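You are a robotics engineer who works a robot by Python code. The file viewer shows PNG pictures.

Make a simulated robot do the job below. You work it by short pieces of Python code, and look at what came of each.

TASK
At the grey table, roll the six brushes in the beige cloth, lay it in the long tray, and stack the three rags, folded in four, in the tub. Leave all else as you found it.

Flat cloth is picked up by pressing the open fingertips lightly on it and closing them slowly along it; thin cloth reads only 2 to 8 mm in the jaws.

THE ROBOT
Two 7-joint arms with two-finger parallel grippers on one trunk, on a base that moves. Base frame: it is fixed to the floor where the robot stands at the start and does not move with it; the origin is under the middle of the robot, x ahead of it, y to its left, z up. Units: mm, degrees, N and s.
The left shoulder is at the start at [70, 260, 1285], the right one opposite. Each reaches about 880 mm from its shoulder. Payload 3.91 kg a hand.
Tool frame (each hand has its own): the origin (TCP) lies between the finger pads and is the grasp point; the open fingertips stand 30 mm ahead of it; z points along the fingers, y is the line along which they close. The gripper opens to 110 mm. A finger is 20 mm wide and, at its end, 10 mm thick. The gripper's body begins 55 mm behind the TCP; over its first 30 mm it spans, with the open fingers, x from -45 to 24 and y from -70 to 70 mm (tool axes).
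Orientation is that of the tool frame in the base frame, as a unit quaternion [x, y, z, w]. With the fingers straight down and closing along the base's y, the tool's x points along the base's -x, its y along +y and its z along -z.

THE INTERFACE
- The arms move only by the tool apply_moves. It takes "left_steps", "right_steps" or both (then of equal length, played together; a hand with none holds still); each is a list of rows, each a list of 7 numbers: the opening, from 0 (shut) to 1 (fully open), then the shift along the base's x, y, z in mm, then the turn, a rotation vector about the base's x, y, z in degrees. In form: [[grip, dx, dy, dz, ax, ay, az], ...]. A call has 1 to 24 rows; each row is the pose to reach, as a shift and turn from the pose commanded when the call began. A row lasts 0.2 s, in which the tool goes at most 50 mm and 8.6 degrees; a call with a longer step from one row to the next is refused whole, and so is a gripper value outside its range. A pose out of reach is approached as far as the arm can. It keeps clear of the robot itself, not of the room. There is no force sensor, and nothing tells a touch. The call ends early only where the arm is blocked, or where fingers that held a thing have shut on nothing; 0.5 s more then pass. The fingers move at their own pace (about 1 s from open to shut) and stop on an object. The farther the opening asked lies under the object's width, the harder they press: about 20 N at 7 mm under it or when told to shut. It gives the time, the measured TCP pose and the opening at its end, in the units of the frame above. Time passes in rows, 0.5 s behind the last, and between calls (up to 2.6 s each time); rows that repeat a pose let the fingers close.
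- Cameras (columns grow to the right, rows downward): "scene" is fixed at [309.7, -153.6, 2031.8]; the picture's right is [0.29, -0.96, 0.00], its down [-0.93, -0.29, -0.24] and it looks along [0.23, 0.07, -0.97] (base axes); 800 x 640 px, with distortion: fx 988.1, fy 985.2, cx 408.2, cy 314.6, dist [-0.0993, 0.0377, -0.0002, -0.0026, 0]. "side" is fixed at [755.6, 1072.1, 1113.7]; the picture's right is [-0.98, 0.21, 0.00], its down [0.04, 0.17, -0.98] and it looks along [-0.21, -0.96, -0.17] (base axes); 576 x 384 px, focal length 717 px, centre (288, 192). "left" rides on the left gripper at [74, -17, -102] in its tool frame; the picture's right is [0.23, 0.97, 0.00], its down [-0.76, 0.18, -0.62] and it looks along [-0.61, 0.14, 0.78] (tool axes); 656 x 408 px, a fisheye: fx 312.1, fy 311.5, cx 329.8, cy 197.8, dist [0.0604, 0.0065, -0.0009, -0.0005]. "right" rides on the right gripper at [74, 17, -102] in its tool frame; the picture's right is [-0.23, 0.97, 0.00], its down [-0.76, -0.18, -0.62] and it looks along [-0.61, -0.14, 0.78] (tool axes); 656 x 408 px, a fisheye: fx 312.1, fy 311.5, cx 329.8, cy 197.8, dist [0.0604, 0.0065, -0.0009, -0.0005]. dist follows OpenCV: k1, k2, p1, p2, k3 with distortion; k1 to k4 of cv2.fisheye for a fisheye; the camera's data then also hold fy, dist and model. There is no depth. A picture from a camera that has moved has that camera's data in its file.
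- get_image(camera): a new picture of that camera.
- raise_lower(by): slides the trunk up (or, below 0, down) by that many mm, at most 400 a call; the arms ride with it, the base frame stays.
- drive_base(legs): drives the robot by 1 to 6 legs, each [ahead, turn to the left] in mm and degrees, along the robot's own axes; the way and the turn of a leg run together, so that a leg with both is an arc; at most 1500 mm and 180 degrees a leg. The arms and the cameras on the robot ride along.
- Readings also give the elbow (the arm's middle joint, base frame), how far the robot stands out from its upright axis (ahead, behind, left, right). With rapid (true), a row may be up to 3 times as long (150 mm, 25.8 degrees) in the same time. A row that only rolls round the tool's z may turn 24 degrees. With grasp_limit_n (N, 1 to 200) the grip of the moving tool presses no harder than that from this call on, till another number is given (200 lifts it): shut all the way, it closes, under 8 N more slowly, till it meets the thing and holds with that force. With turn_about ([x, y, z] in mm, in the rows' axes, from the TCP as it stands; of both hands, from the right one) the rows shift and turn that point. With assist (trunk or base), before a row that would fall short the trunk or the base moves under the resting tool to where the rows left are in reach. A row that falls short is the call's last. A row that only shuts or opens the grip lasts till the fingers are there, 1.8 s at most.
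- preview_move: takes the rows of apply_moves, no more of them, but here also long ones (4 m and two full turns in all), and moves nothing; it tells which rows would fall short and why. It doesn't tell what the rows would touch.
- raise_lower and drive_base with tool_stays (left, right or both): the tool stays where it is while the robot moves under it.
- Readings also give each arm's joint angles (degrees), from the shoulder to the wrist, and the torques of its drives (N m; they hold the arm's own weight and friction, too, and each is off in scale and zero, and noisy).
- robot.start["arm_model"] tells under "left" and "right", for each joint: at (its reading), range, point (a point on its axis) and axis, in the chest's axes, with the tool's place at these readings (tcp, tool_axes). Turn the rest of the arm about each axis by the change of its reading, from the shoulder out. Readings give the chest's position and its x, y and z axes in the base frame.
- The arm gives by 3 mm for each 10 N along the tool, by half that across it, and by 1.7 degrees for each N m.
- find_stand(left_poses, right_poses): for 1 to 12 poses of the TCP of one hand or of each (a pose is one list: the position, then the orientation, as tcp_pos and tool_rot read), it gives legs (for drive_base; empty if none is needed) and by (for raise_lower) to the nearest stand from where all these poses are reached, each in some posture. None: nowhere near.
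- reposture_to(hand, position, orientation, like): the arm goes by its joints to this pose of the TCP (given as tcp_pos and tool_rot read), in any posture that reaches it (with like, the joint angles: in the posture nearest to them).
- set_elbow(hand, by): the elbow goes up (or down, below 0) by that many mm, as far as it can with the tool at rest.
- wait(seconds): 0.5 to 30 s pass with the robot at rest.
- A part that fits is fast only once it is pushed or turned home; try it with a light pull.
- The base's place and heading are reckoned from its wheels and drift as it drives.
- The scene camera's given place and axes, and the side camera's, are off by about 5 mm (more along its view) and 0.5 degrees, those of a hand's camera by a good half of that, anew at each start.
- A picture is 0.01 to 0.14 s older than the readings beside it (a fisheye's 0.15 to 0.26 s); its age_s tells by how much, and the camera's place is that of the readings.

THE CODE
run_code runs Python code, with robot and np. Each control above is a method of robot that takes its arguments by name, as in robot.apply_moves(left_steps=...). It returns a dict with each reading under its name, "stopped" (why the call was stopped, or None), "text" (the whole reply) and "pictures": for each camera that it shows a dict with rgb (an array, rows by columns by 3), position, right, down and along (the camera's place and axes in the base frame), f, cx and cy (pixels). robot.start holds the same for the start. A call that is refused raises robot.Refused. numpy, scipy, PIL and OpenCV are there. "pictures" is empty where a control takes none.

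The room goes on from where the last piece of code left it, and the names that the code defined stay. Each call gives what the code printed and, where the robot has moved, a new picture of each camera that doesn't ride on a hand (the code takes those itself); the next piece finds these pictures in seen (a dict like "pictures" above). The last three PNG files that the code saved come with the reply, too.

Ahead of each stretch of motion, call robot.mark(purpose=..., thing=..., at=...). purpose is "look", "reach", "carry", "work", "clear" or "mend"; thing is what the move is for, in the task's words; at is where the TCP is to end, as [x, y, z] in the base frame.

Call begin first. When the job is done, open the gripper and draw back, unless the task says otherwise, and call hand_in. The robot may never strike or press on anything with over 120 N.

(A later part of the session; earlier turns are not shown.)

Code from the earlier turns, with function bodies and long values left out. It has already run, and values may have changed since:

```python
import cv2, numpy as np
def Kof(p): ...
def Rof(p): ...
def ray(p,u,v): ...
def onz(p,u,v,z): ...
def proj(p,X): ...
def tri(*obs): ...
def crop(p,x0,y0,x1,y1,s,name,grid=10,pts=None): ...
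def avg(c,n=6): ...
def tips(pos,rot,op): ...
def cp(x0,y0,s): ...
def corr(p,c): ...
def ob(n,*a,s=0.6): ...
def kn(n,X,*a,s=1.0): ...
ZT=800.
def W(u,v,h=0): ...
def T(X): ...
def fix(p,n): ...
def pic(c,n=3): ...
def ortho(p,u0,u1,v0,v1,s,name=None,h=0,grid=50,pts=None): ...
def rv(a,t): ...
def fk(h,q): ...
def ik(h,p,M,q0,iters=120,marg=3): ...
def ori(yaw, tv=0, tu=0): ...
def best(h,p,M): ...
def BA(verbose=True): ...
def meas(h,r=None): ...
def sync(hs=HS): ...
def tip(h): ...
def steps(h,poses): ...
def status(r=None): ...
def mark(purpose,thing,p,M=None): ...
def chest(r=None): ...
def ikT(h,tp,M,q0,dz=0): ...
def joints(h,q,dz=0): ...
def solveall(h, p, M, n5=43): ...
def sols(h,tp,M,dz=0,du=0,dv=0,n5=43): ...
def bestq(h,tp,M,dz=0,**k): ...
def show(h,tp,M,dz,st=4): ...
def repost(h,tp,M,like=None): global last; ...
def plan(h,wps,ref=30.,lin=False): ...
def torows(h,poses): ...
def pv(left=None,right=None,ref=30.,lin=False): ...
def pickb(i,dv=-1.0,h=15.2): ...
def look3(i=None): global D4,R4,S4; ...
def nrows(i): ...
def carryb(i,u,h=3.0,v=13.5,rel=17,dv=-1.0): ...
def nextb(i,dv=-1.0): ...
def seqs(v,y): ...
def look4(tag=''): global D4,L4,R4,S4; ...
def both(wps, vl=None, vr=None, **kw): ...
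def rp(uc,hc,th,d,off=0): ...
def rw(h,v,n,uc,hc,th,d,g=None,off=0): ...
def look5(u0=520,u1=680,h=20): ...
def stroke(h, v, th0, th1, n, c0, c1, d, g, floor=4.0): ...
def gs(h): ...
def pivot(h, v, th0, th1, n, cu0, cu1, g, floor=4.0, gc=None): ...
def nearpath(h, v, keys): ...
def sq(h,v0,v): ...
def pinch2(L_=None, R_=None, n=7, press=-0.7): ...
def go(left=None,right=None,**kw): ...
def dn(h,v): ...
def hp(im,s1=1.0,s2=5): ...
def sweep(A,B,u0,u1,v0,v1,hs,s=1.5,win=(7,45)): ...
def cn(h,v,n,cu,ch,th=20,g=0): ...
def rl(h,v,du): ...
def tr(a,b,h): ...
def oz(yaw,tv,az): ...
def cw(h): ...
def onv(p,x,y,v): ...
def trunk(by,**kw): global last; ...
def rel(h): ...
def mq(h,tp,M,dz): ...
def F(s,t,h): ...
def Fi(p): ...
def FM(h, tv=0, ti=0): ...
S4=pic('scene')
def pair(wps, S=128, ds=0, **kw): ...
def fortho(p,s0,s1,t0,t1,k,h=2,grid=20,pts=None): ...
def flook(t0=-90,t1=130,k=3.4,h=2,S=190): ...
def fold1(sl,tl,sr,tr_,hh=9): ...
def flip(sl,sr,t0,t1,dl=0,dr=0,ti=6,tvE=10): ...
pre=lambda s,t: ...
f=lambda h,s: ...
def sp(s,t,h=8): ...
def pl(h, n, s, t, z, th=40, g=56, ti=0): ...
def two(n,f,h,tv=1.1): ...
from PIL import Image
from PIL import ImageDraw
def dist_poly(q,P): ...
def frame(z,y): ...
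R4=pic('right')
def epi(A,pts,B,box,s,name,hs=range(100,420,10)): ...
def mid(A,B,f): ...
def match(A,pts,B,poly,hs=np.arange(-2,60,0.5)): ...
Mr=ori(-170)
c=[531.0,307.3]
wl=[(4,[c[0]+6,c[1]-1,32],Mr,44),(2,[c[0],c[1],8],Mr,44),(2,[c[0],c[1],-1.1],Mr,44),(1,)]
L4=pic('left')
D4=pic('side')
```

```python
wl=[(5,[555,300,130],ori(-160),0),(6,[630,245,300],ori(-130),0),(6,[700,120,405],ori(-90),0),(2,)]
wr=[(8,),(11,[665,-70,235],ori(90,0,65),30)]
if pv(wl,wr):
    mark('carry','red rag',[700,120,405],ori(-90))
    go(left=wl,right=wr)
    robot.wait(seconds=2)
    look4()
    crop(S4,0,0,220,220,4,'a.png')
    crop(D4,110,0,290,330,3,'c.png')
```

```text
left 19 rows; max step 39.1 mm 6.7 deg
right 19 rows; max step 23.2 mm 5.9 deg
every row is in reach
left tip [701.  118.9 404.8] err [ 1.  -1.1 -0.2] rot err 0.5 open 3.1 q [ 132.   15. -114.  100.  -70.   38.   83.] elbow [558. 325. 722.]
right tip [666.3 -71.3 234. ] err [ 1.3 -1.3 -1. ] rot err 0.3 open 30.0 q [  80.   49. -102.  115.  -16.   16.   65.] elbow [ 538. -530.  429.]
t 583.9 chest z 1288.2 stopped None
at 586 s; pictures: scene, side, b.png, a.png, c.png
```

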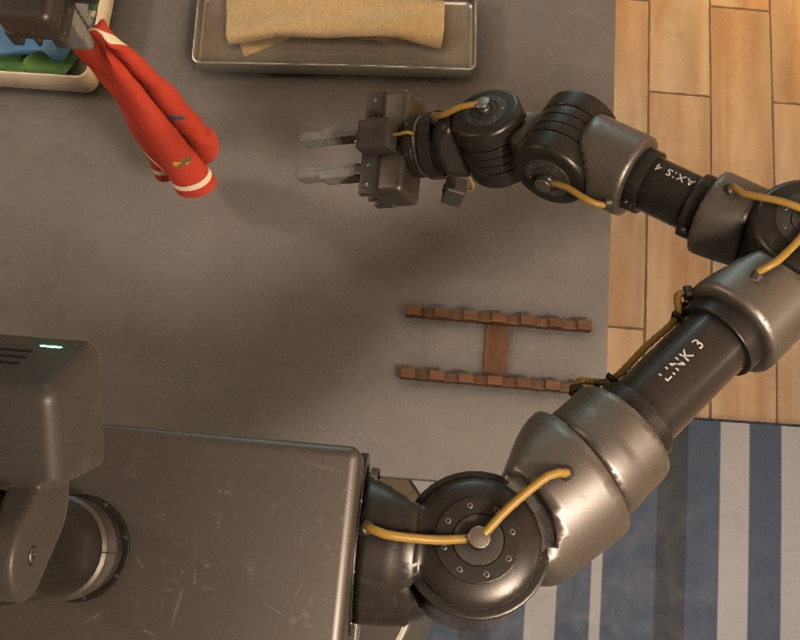

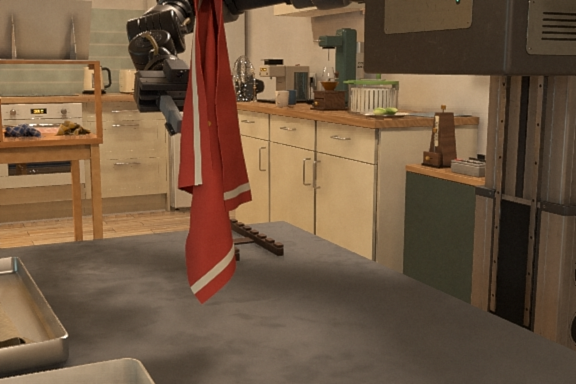

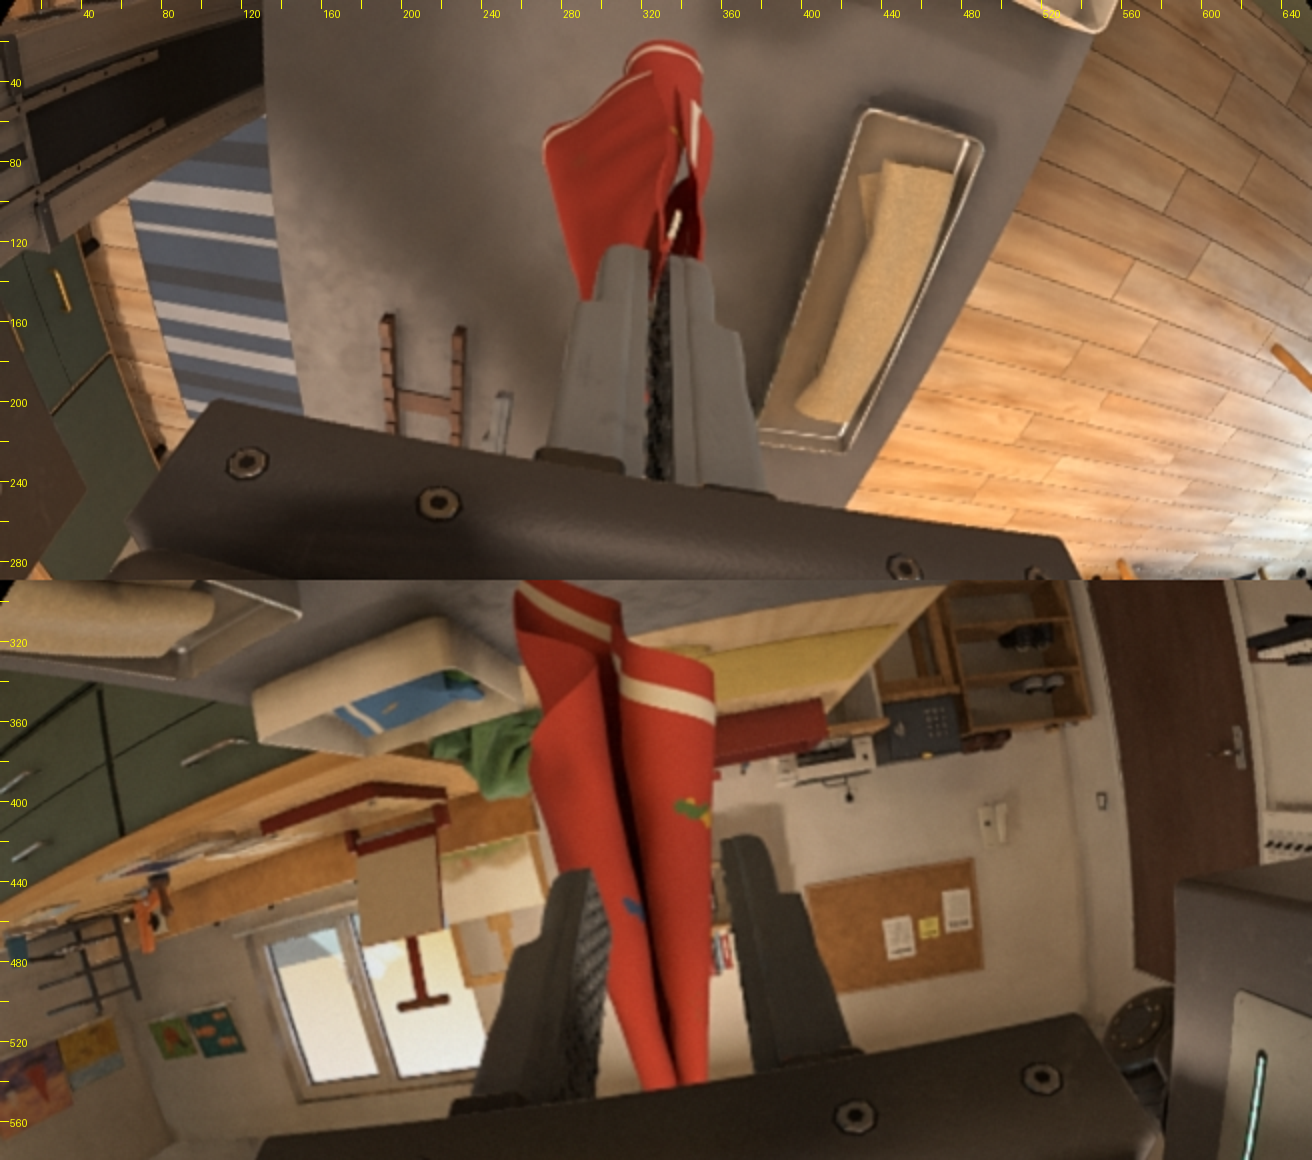

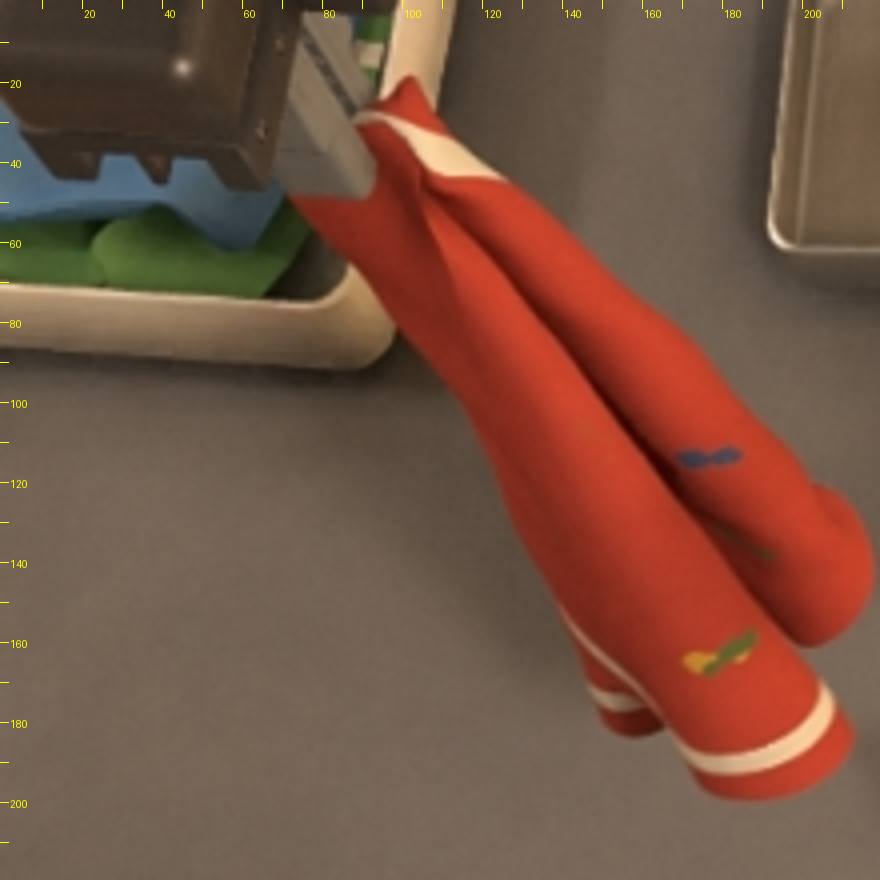

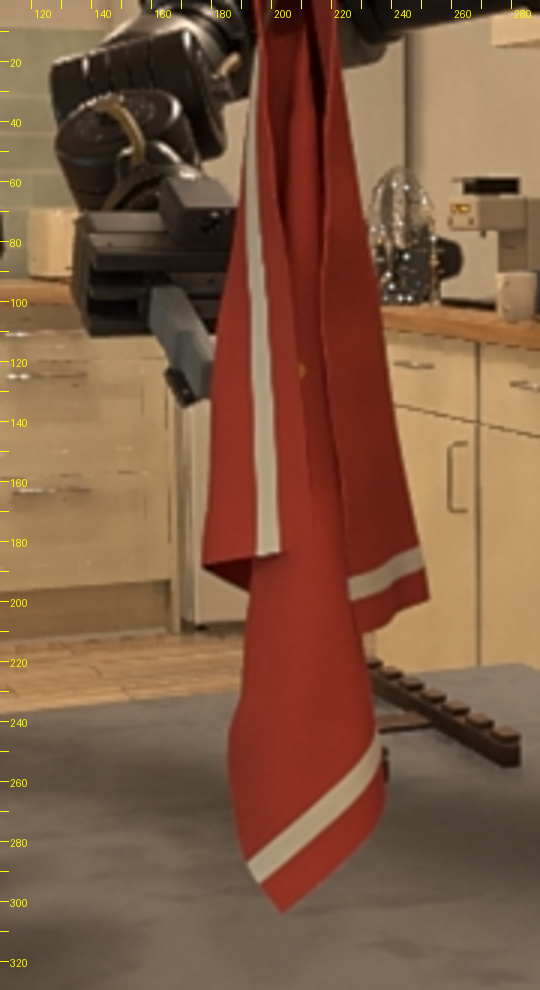

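```python
look4()
crop(L4,250,0,380,170,6,'a.png')
crop(D4,160,120,270,230,8,'b.png')
def epi2(A,pts,B,box,s,name,par):
    x0,y0,x1,y1=box
    im=Image.fromarray(B['rgb']).crop(box).resize(((x1-x0)*s,(y1-y0)*s),Image.LANCZOS)
    d=ImageDraw.Draw(im); cols=['black','yellow','cyan','magenta','lime','white','orange','pink']
    for (x,y),col in zip(pts,cols):
        a=np.array(A['position'],float); b=onz(A,x,y,ZT+(150 if T(a)[2]>200 else 300)); Ta,Tb=np.array(T(a)),np.array(T(b))
        P=[]
        for vv in par:
            t=(vv-Ta[1])/(Tb[1]-Ta[1]); q=proj(B,a+t*(b-a))[0]; P.append(((q[0]-x0)*s,(q[1]-y0)*s))
            if vv%20==0: d.text(P[-1],str(vv),fill=col)
        d.line(P,fill=col)
    im.save(name)
epi2(D4,[(229,210),(226,196),(252,198),(212,181),(198,183),(177,187)],L4,(250,0,380,170),6,'c.png',range(40,200,10))
```

```text
at 588 s; pictures: a.png, b.png, c.png
```

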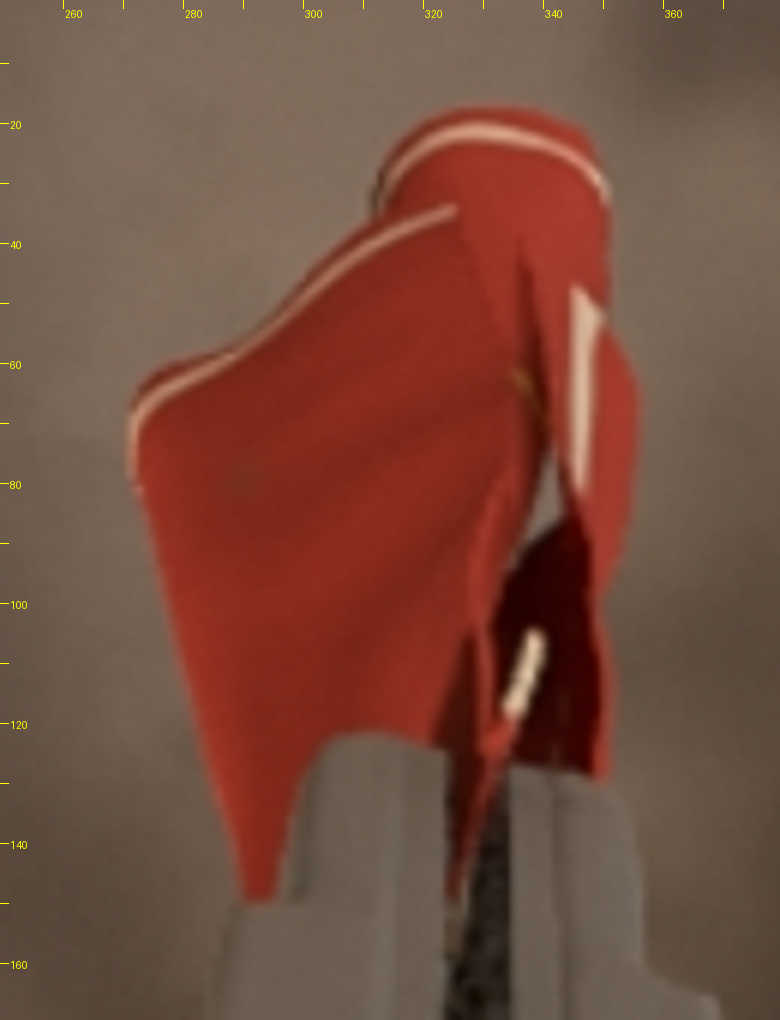

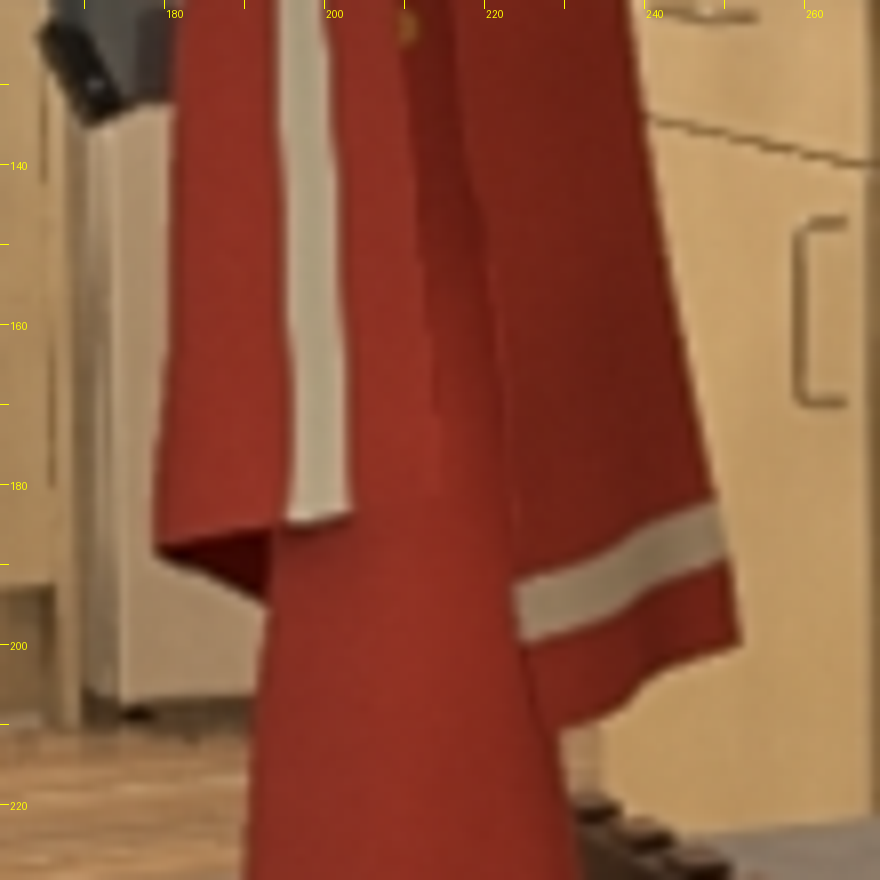

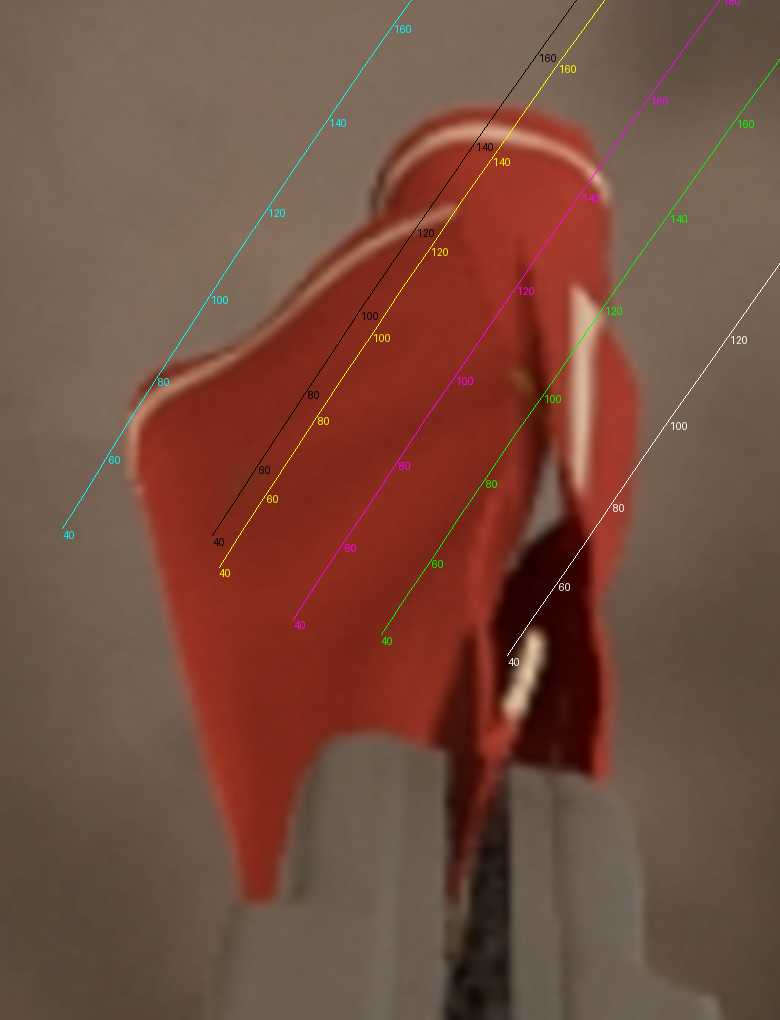

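```python
wl=[(10,[700,105,410],ori(-170),0),(10,[700,90,415],ori(-250),0)]
if pv(wl,None):
    mark('work','red rag',[700,90,415],ori(-250))
    go(left=wl)
    robot.wait(seconds=3)
    look4()
    crop(S4,60,20,280,240,4,'a.png')
    crop(R4,220,0,440,220,4,'b.png')
    crop(D4,110,60,290,330,3,'c.png')
```

```text
left 20 rows; max step 1.6 mm 8.0 deg
every row is in reach
left tip [701.9  88.8 414.4] err [ 1.9 -1.2 -0.6] rot err 0.4 open 2.7 q [ 142.    6. -130.  100.  -49.   46.  -68.] elbow [522. 269. 768.]
right tip [666.3 -71.3 233.9] err [ 1.3 -1.3 -1.1] rot err 0.3 open 30.0 q [  80.   49. -102.  115.  -16.   16.   65.] elbow [ 538. -530.  429.]
t 592.0 chest z 1288.1 stopped None
at 595 s; pictures: scene, side, a.png, b.png, c.png
```

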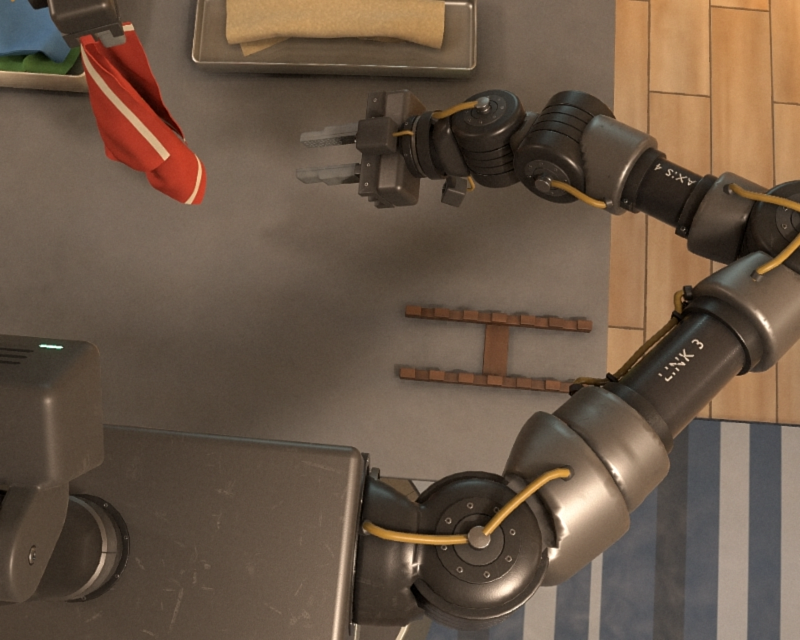

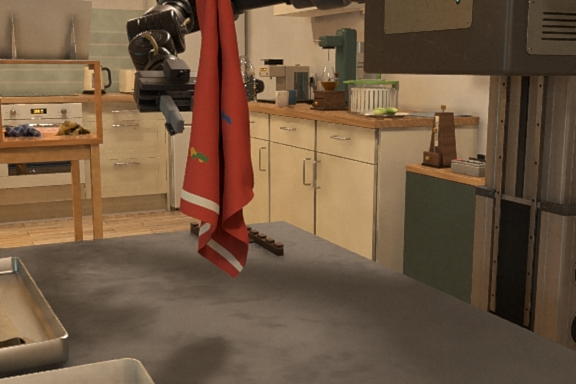

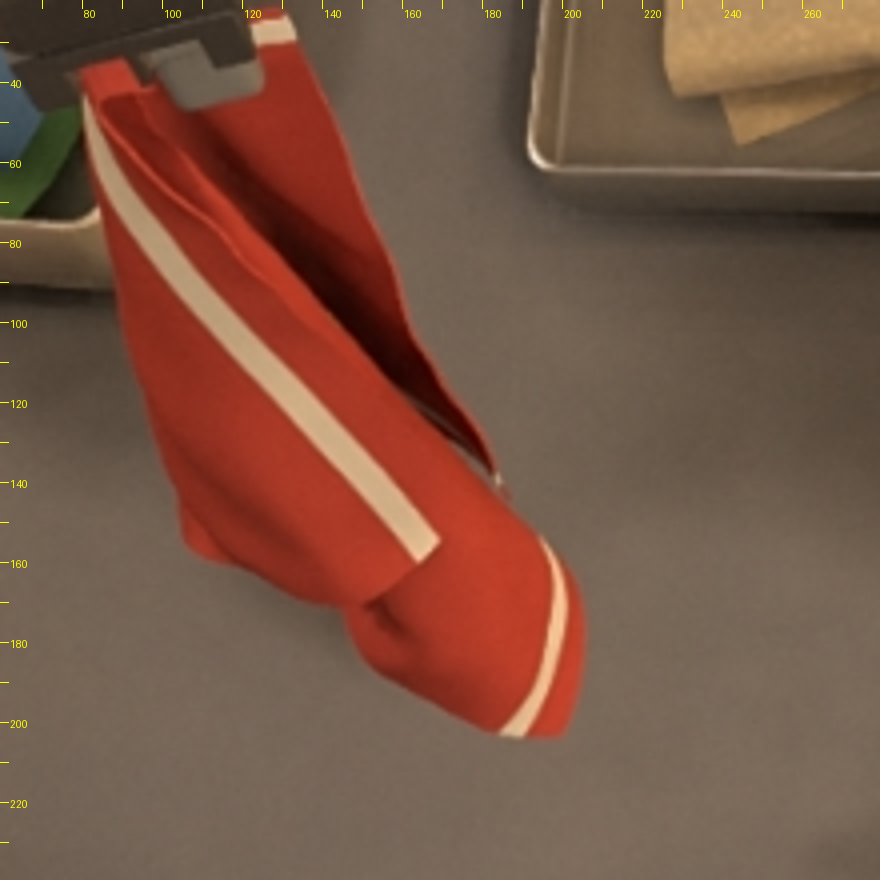

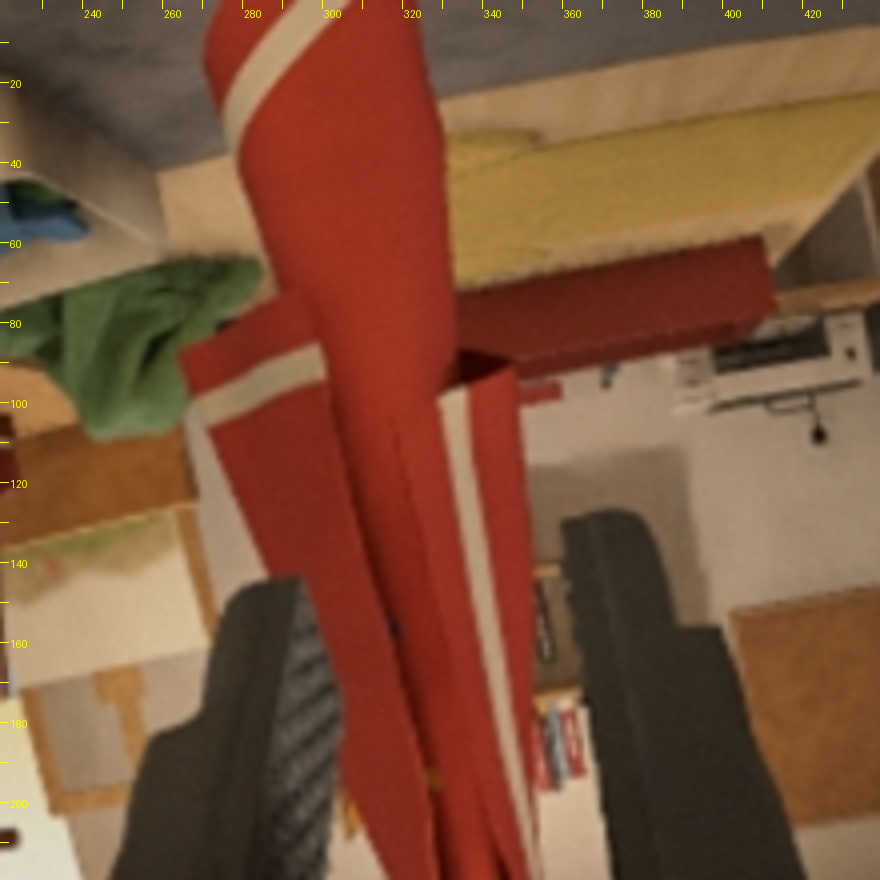

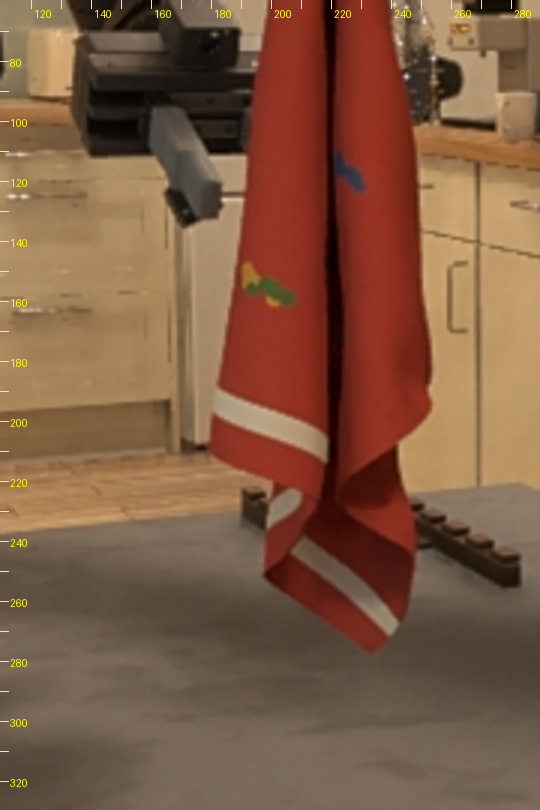

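```python
look4()
crop(S4,130,90,220,180,10,'a.png')
crop(R4,255,55,365,145,9,'b.png')
crop(L4,240,0,420,170,5,'c.png')
for nm,a in [('B stripe',((S4,184,140),(R4,299.5,89.5))),('A stripe',((S4,167,157),(R4,333,97)))]:
    X,e=tri(*a); print(nm,np.round(T(X),1),e,np.round(proj(L4,X)[0],1))
```

```text
B stripe [698.4  72.1 179.6] [0.7 0.7] [338.5  34.2]
A stripe [670.4  84.5 192.7] [1.4 1.4] [353.3  59. ]
at 595 s; pictures: a.png, b.png, c.png
```

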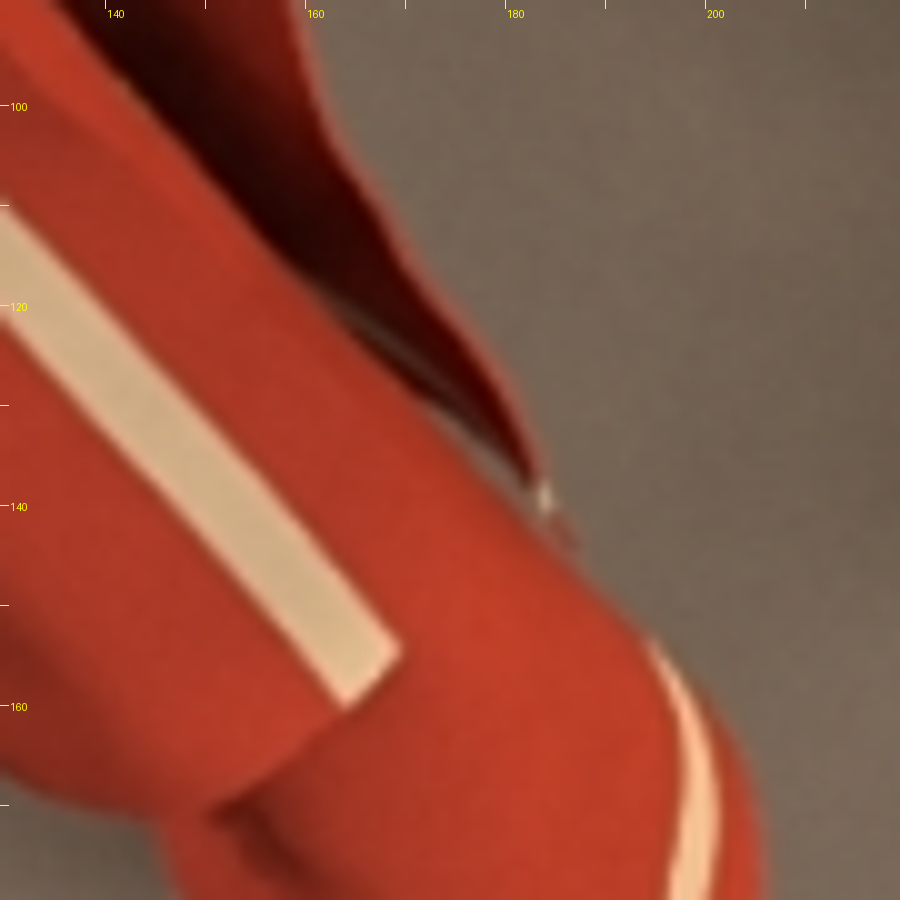

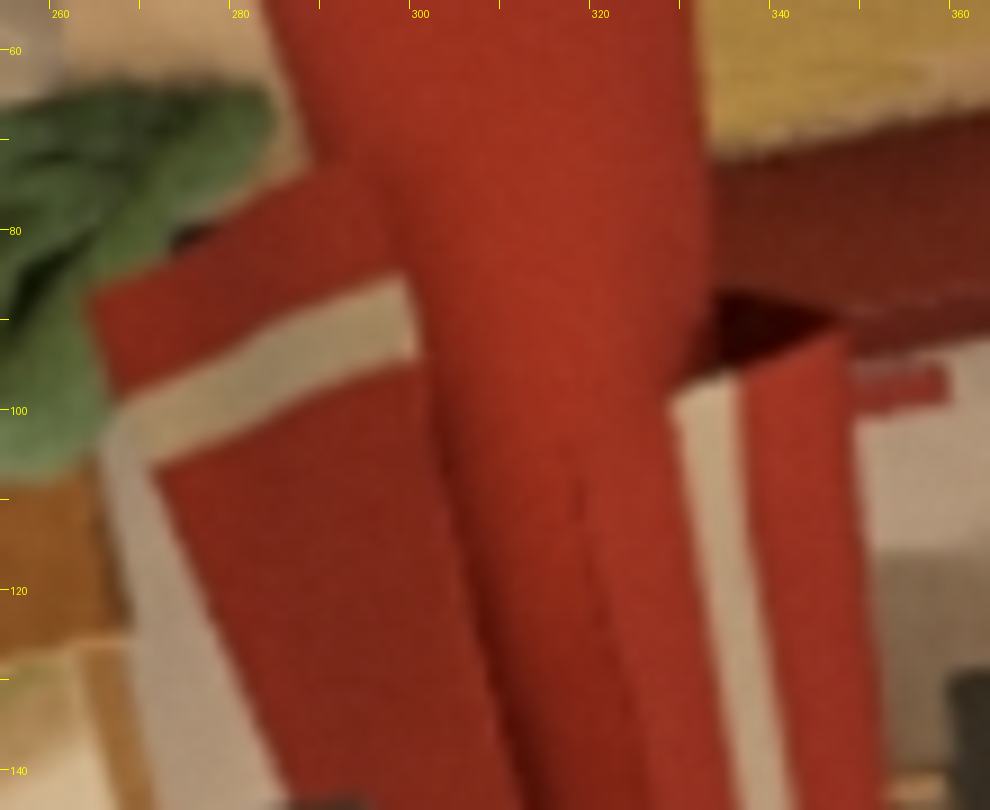

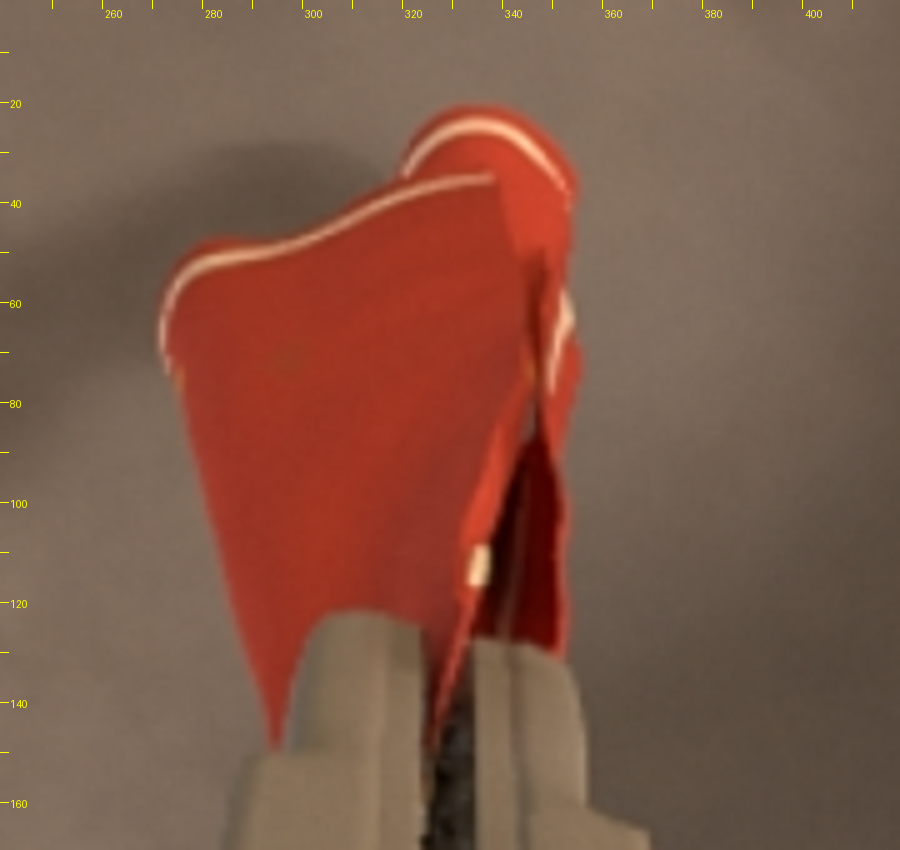

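```python
crop(R4,255,60,385,250,5,'b.png')
crop(S4,70,10,200,160,7,'a.png')
edR=[(296,72),(299.5,86),(301.5,96),(305,115),(311.5,140),(317,160),(322,180),(326.5,200),(330,220),(333,240)]
print('B edge'); match(S4,[(187,144),(183.5,136),(177,124),(169,112),(162,100),(158,85),(151,68),(143,48)],R4,edR,np.arange(140,400,1.0))
X,e=tri((R4,328,194),(L4,346,72)); print('spot',np.round(T(X),1),e,np.round(proj(S4,X)[0],1))
print('B stripe inward'); match(L4,[(330,35),(320,38),(310,43),(300,48),(285,51)],R4,[(300,90),(285,95),(269,103)],np.arange(140,220,1.0))
match(L4,[(330,35),(320,38),(310,43),(300,48),(285,51)],S4,[(184,139),(175,129),(163,121)],np.arange(140,220,1.0))
```

```text
B edge
(187, 144) [696.9  69.5 174. ] 0.1
(183.5, 136) [697.2  68.8 196. ] 0.2
(177, 124) [696.   68.2 231. ] 0.0
(169, 112) [694.7  69.1 264. ] 0.1
(162, 100) [694.6  69.6 293. ] 0.1
(158, 85) [695.8  66.2 325. ] 0.1
(151, 68) [707.9  72.2 337. ] 11.2
(143, 48) [723.4  79.8 348. ] 25.3
spot [690.1  81.2 286.3] [3.3 3.3] [151.9 106.1]
B stripe inward
(330, 35) [705.8  78.1 180. ] 0.2
(320, 38) [713.2  87.4 179. ] 0.0
(310, 43) [719.6  98.6 178. ] 0.1
(300, 48) [726.1 110.  177. ] 0.3
(285, 51) [739.1 122.  178. ] 0.0
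(330, 35) [705.8  78.1 180. ] 0.0
(320, 38) [713.3  87.2 180. ] 0.1
(310, 43) [719.7  98.2 180. ] 0.0
(300, 48) [725.8 112.7 165. ] 7.5
(285, 51) [739.3 131.9 140. ] 16.7
at 595 s; pictures: b.png, a.png
```

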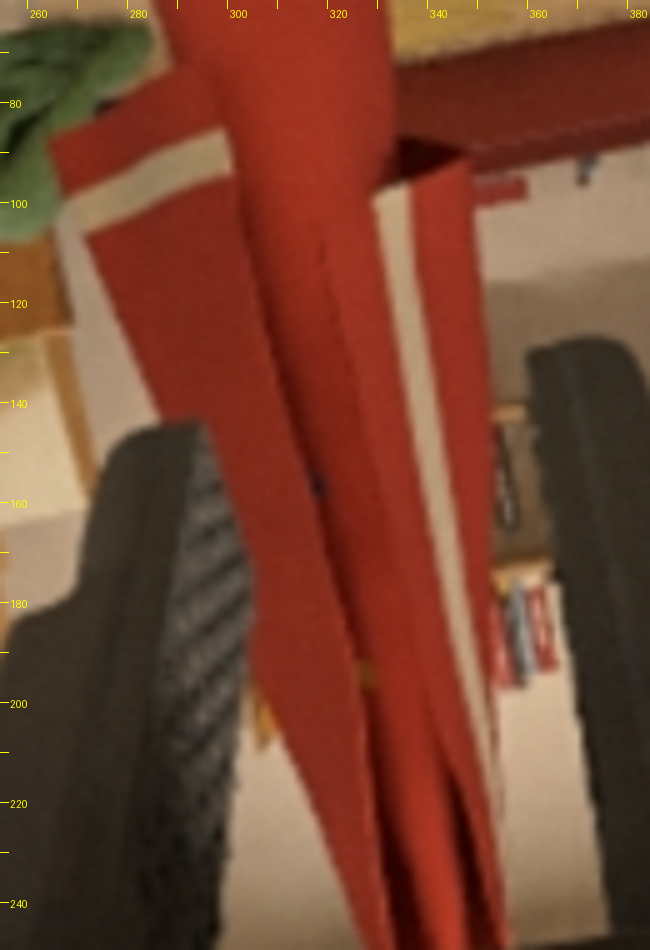

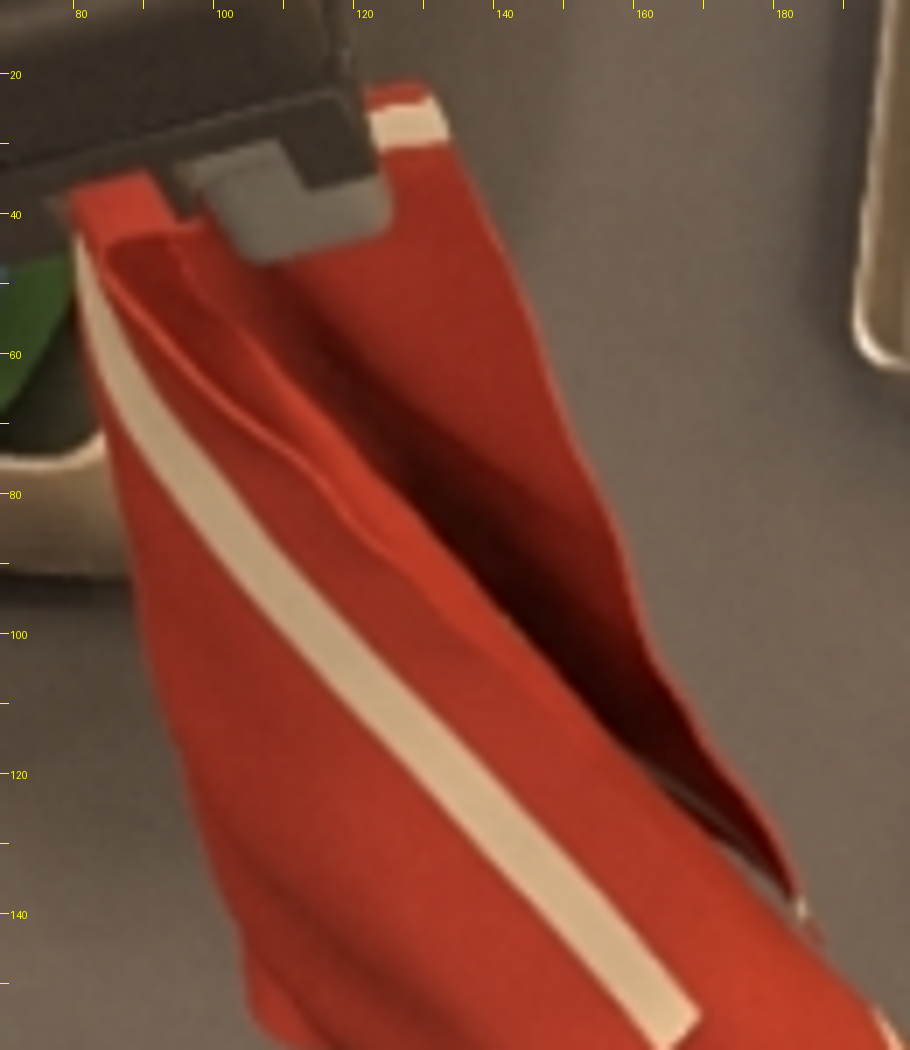

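```python
M0=ori(-250); al=np.radians(48)
z=M0[:,2]*np.cos(al)+M0[:,0]*np.sin(al)
Mt=frame(z,M0[:,1]); print(np.round(Mt,2))
Mr2=frame((0.40,0.88,-0.25),(-0.9,0.42,0))
wl=[(7,[700,95,410],Mt,0)]
wr=[(7,[655,-25,205],Mr2,24)]
if pv(wl,wr):
    mark('reach','red rag',[655,-25,205],Mr2)
    go(left=wl,right=wr)
    robot.wait(seconds=3)
    look4()
    crop(S4,60,20,280,240,4,'a.png')
    crop(R4,220,0,440,250,4,'b.png')
    crop(D4,110,60,290,330,3,'c.png')
```

```text
[[ 0.2 -0.9  0.2]
 [-0.6 -0.3 -0.7]
 [ 0.7 -0.  -0.7]]
left 7 rows; max step 4.6 mm 6.9 deg
right 7 rows; max step 9.1 mm 3.8 deg
every row is in reach
left tip [701.4  95.4 410.5] err [1.4 0.4 0.5] rot err 0.6 open 2.7 q [ 130.   44. -122.  124.  -24.   10.  -70.] elbow [504. 500. 654.]
right tip [655.9 -25.9 204.5] err [ 0.9 -0.9 -0.5] rot err 0.3 open 23.8 q [  59.   46. -100.  125.   10.  -17.   56.] elbow [ 512. -516.  329.]
t 597.6 chest z 1288.3 stopped None
at 601 s; pictures: scene, side, a.png, b.png, c.png
```

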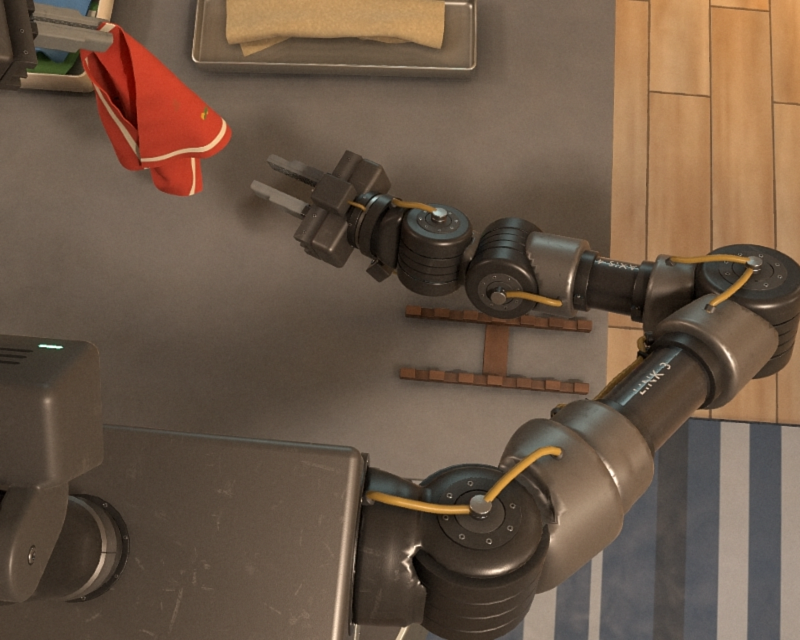

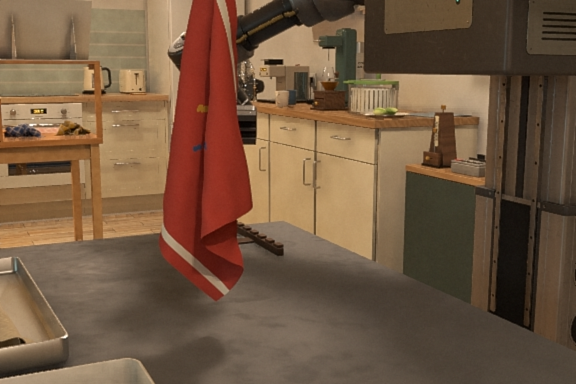

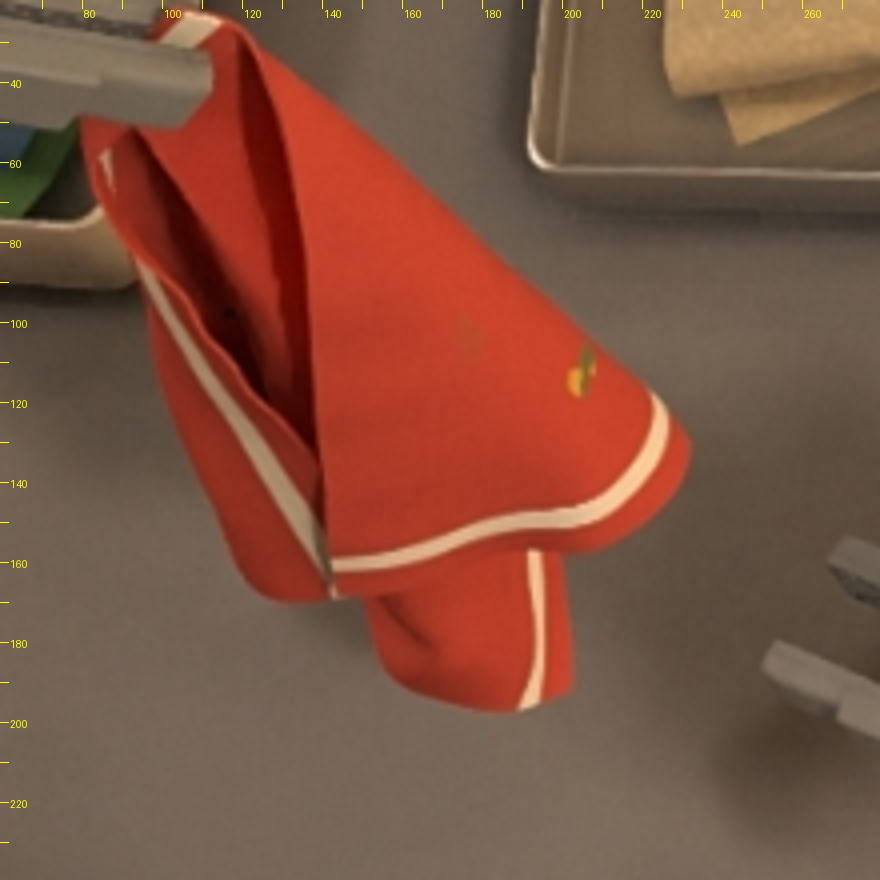

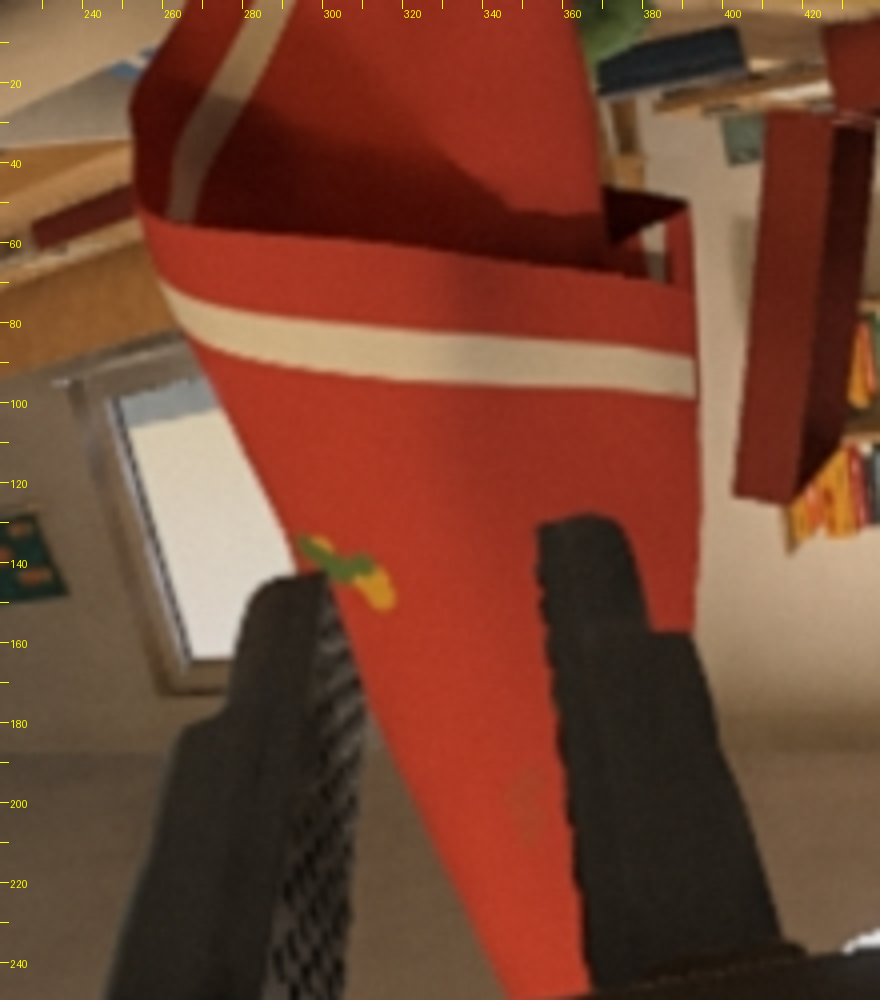

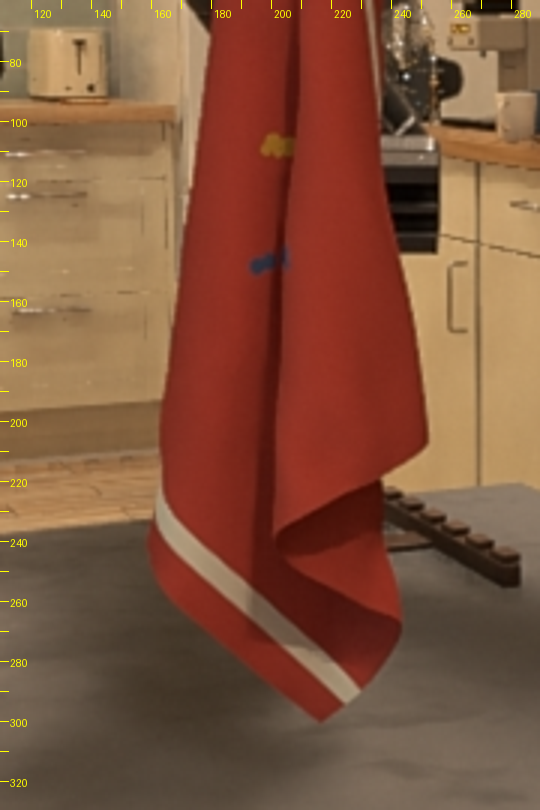

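```python
look4()
crop(S4,105,110,185,190,11,'a.png')
crop(R4,345,30,415,110,11,'b.png')
Image.fromarray(L4['rgb']).resize((1312,816),Image.LANCZOS).save('c.png')
for nm,a in [('B stripe',((S4,142,160.5),(R4,393,93.5))),('A stripe',((S4,142.5,168),(R4,384,55.5)))]:
    X,e=tri(*a); print(nm,np.round(T(X),1),e,np.round(proj(L4,X)[0],1),np.round(proj(D4,X)[0],1))
print('B inward'); match(S4,[(150,160),(160,159),(175,153),(190,149),(205,148)],R4,[(393,93.5),(360,90),(330,88.5),(300,87),(275,83),(262,75)],np.arange(140,220,1.0))
```

```text
B stripe [663.1 111.1 196.4] [1. 1.] [317.4 228.9] [246.7 168.9]
A stripe [667.3 119.8 162.6] [0.7 0.7] [307.5 234.4] [246.4 198.9]
B inward
(150, 160) [666.7 103.  193. ] 0.5
(160, 159) [669.6  92.6 191. ] 0.4
(175, 153) [680.4  78.5 185. ] 0.3
(190, 149) [688.2  63.3 181. ] 0.1
(205, 148) [692.4  47.5 177. ] 0.1
at 603 s; pictures: a.png, b.png, c.png
```

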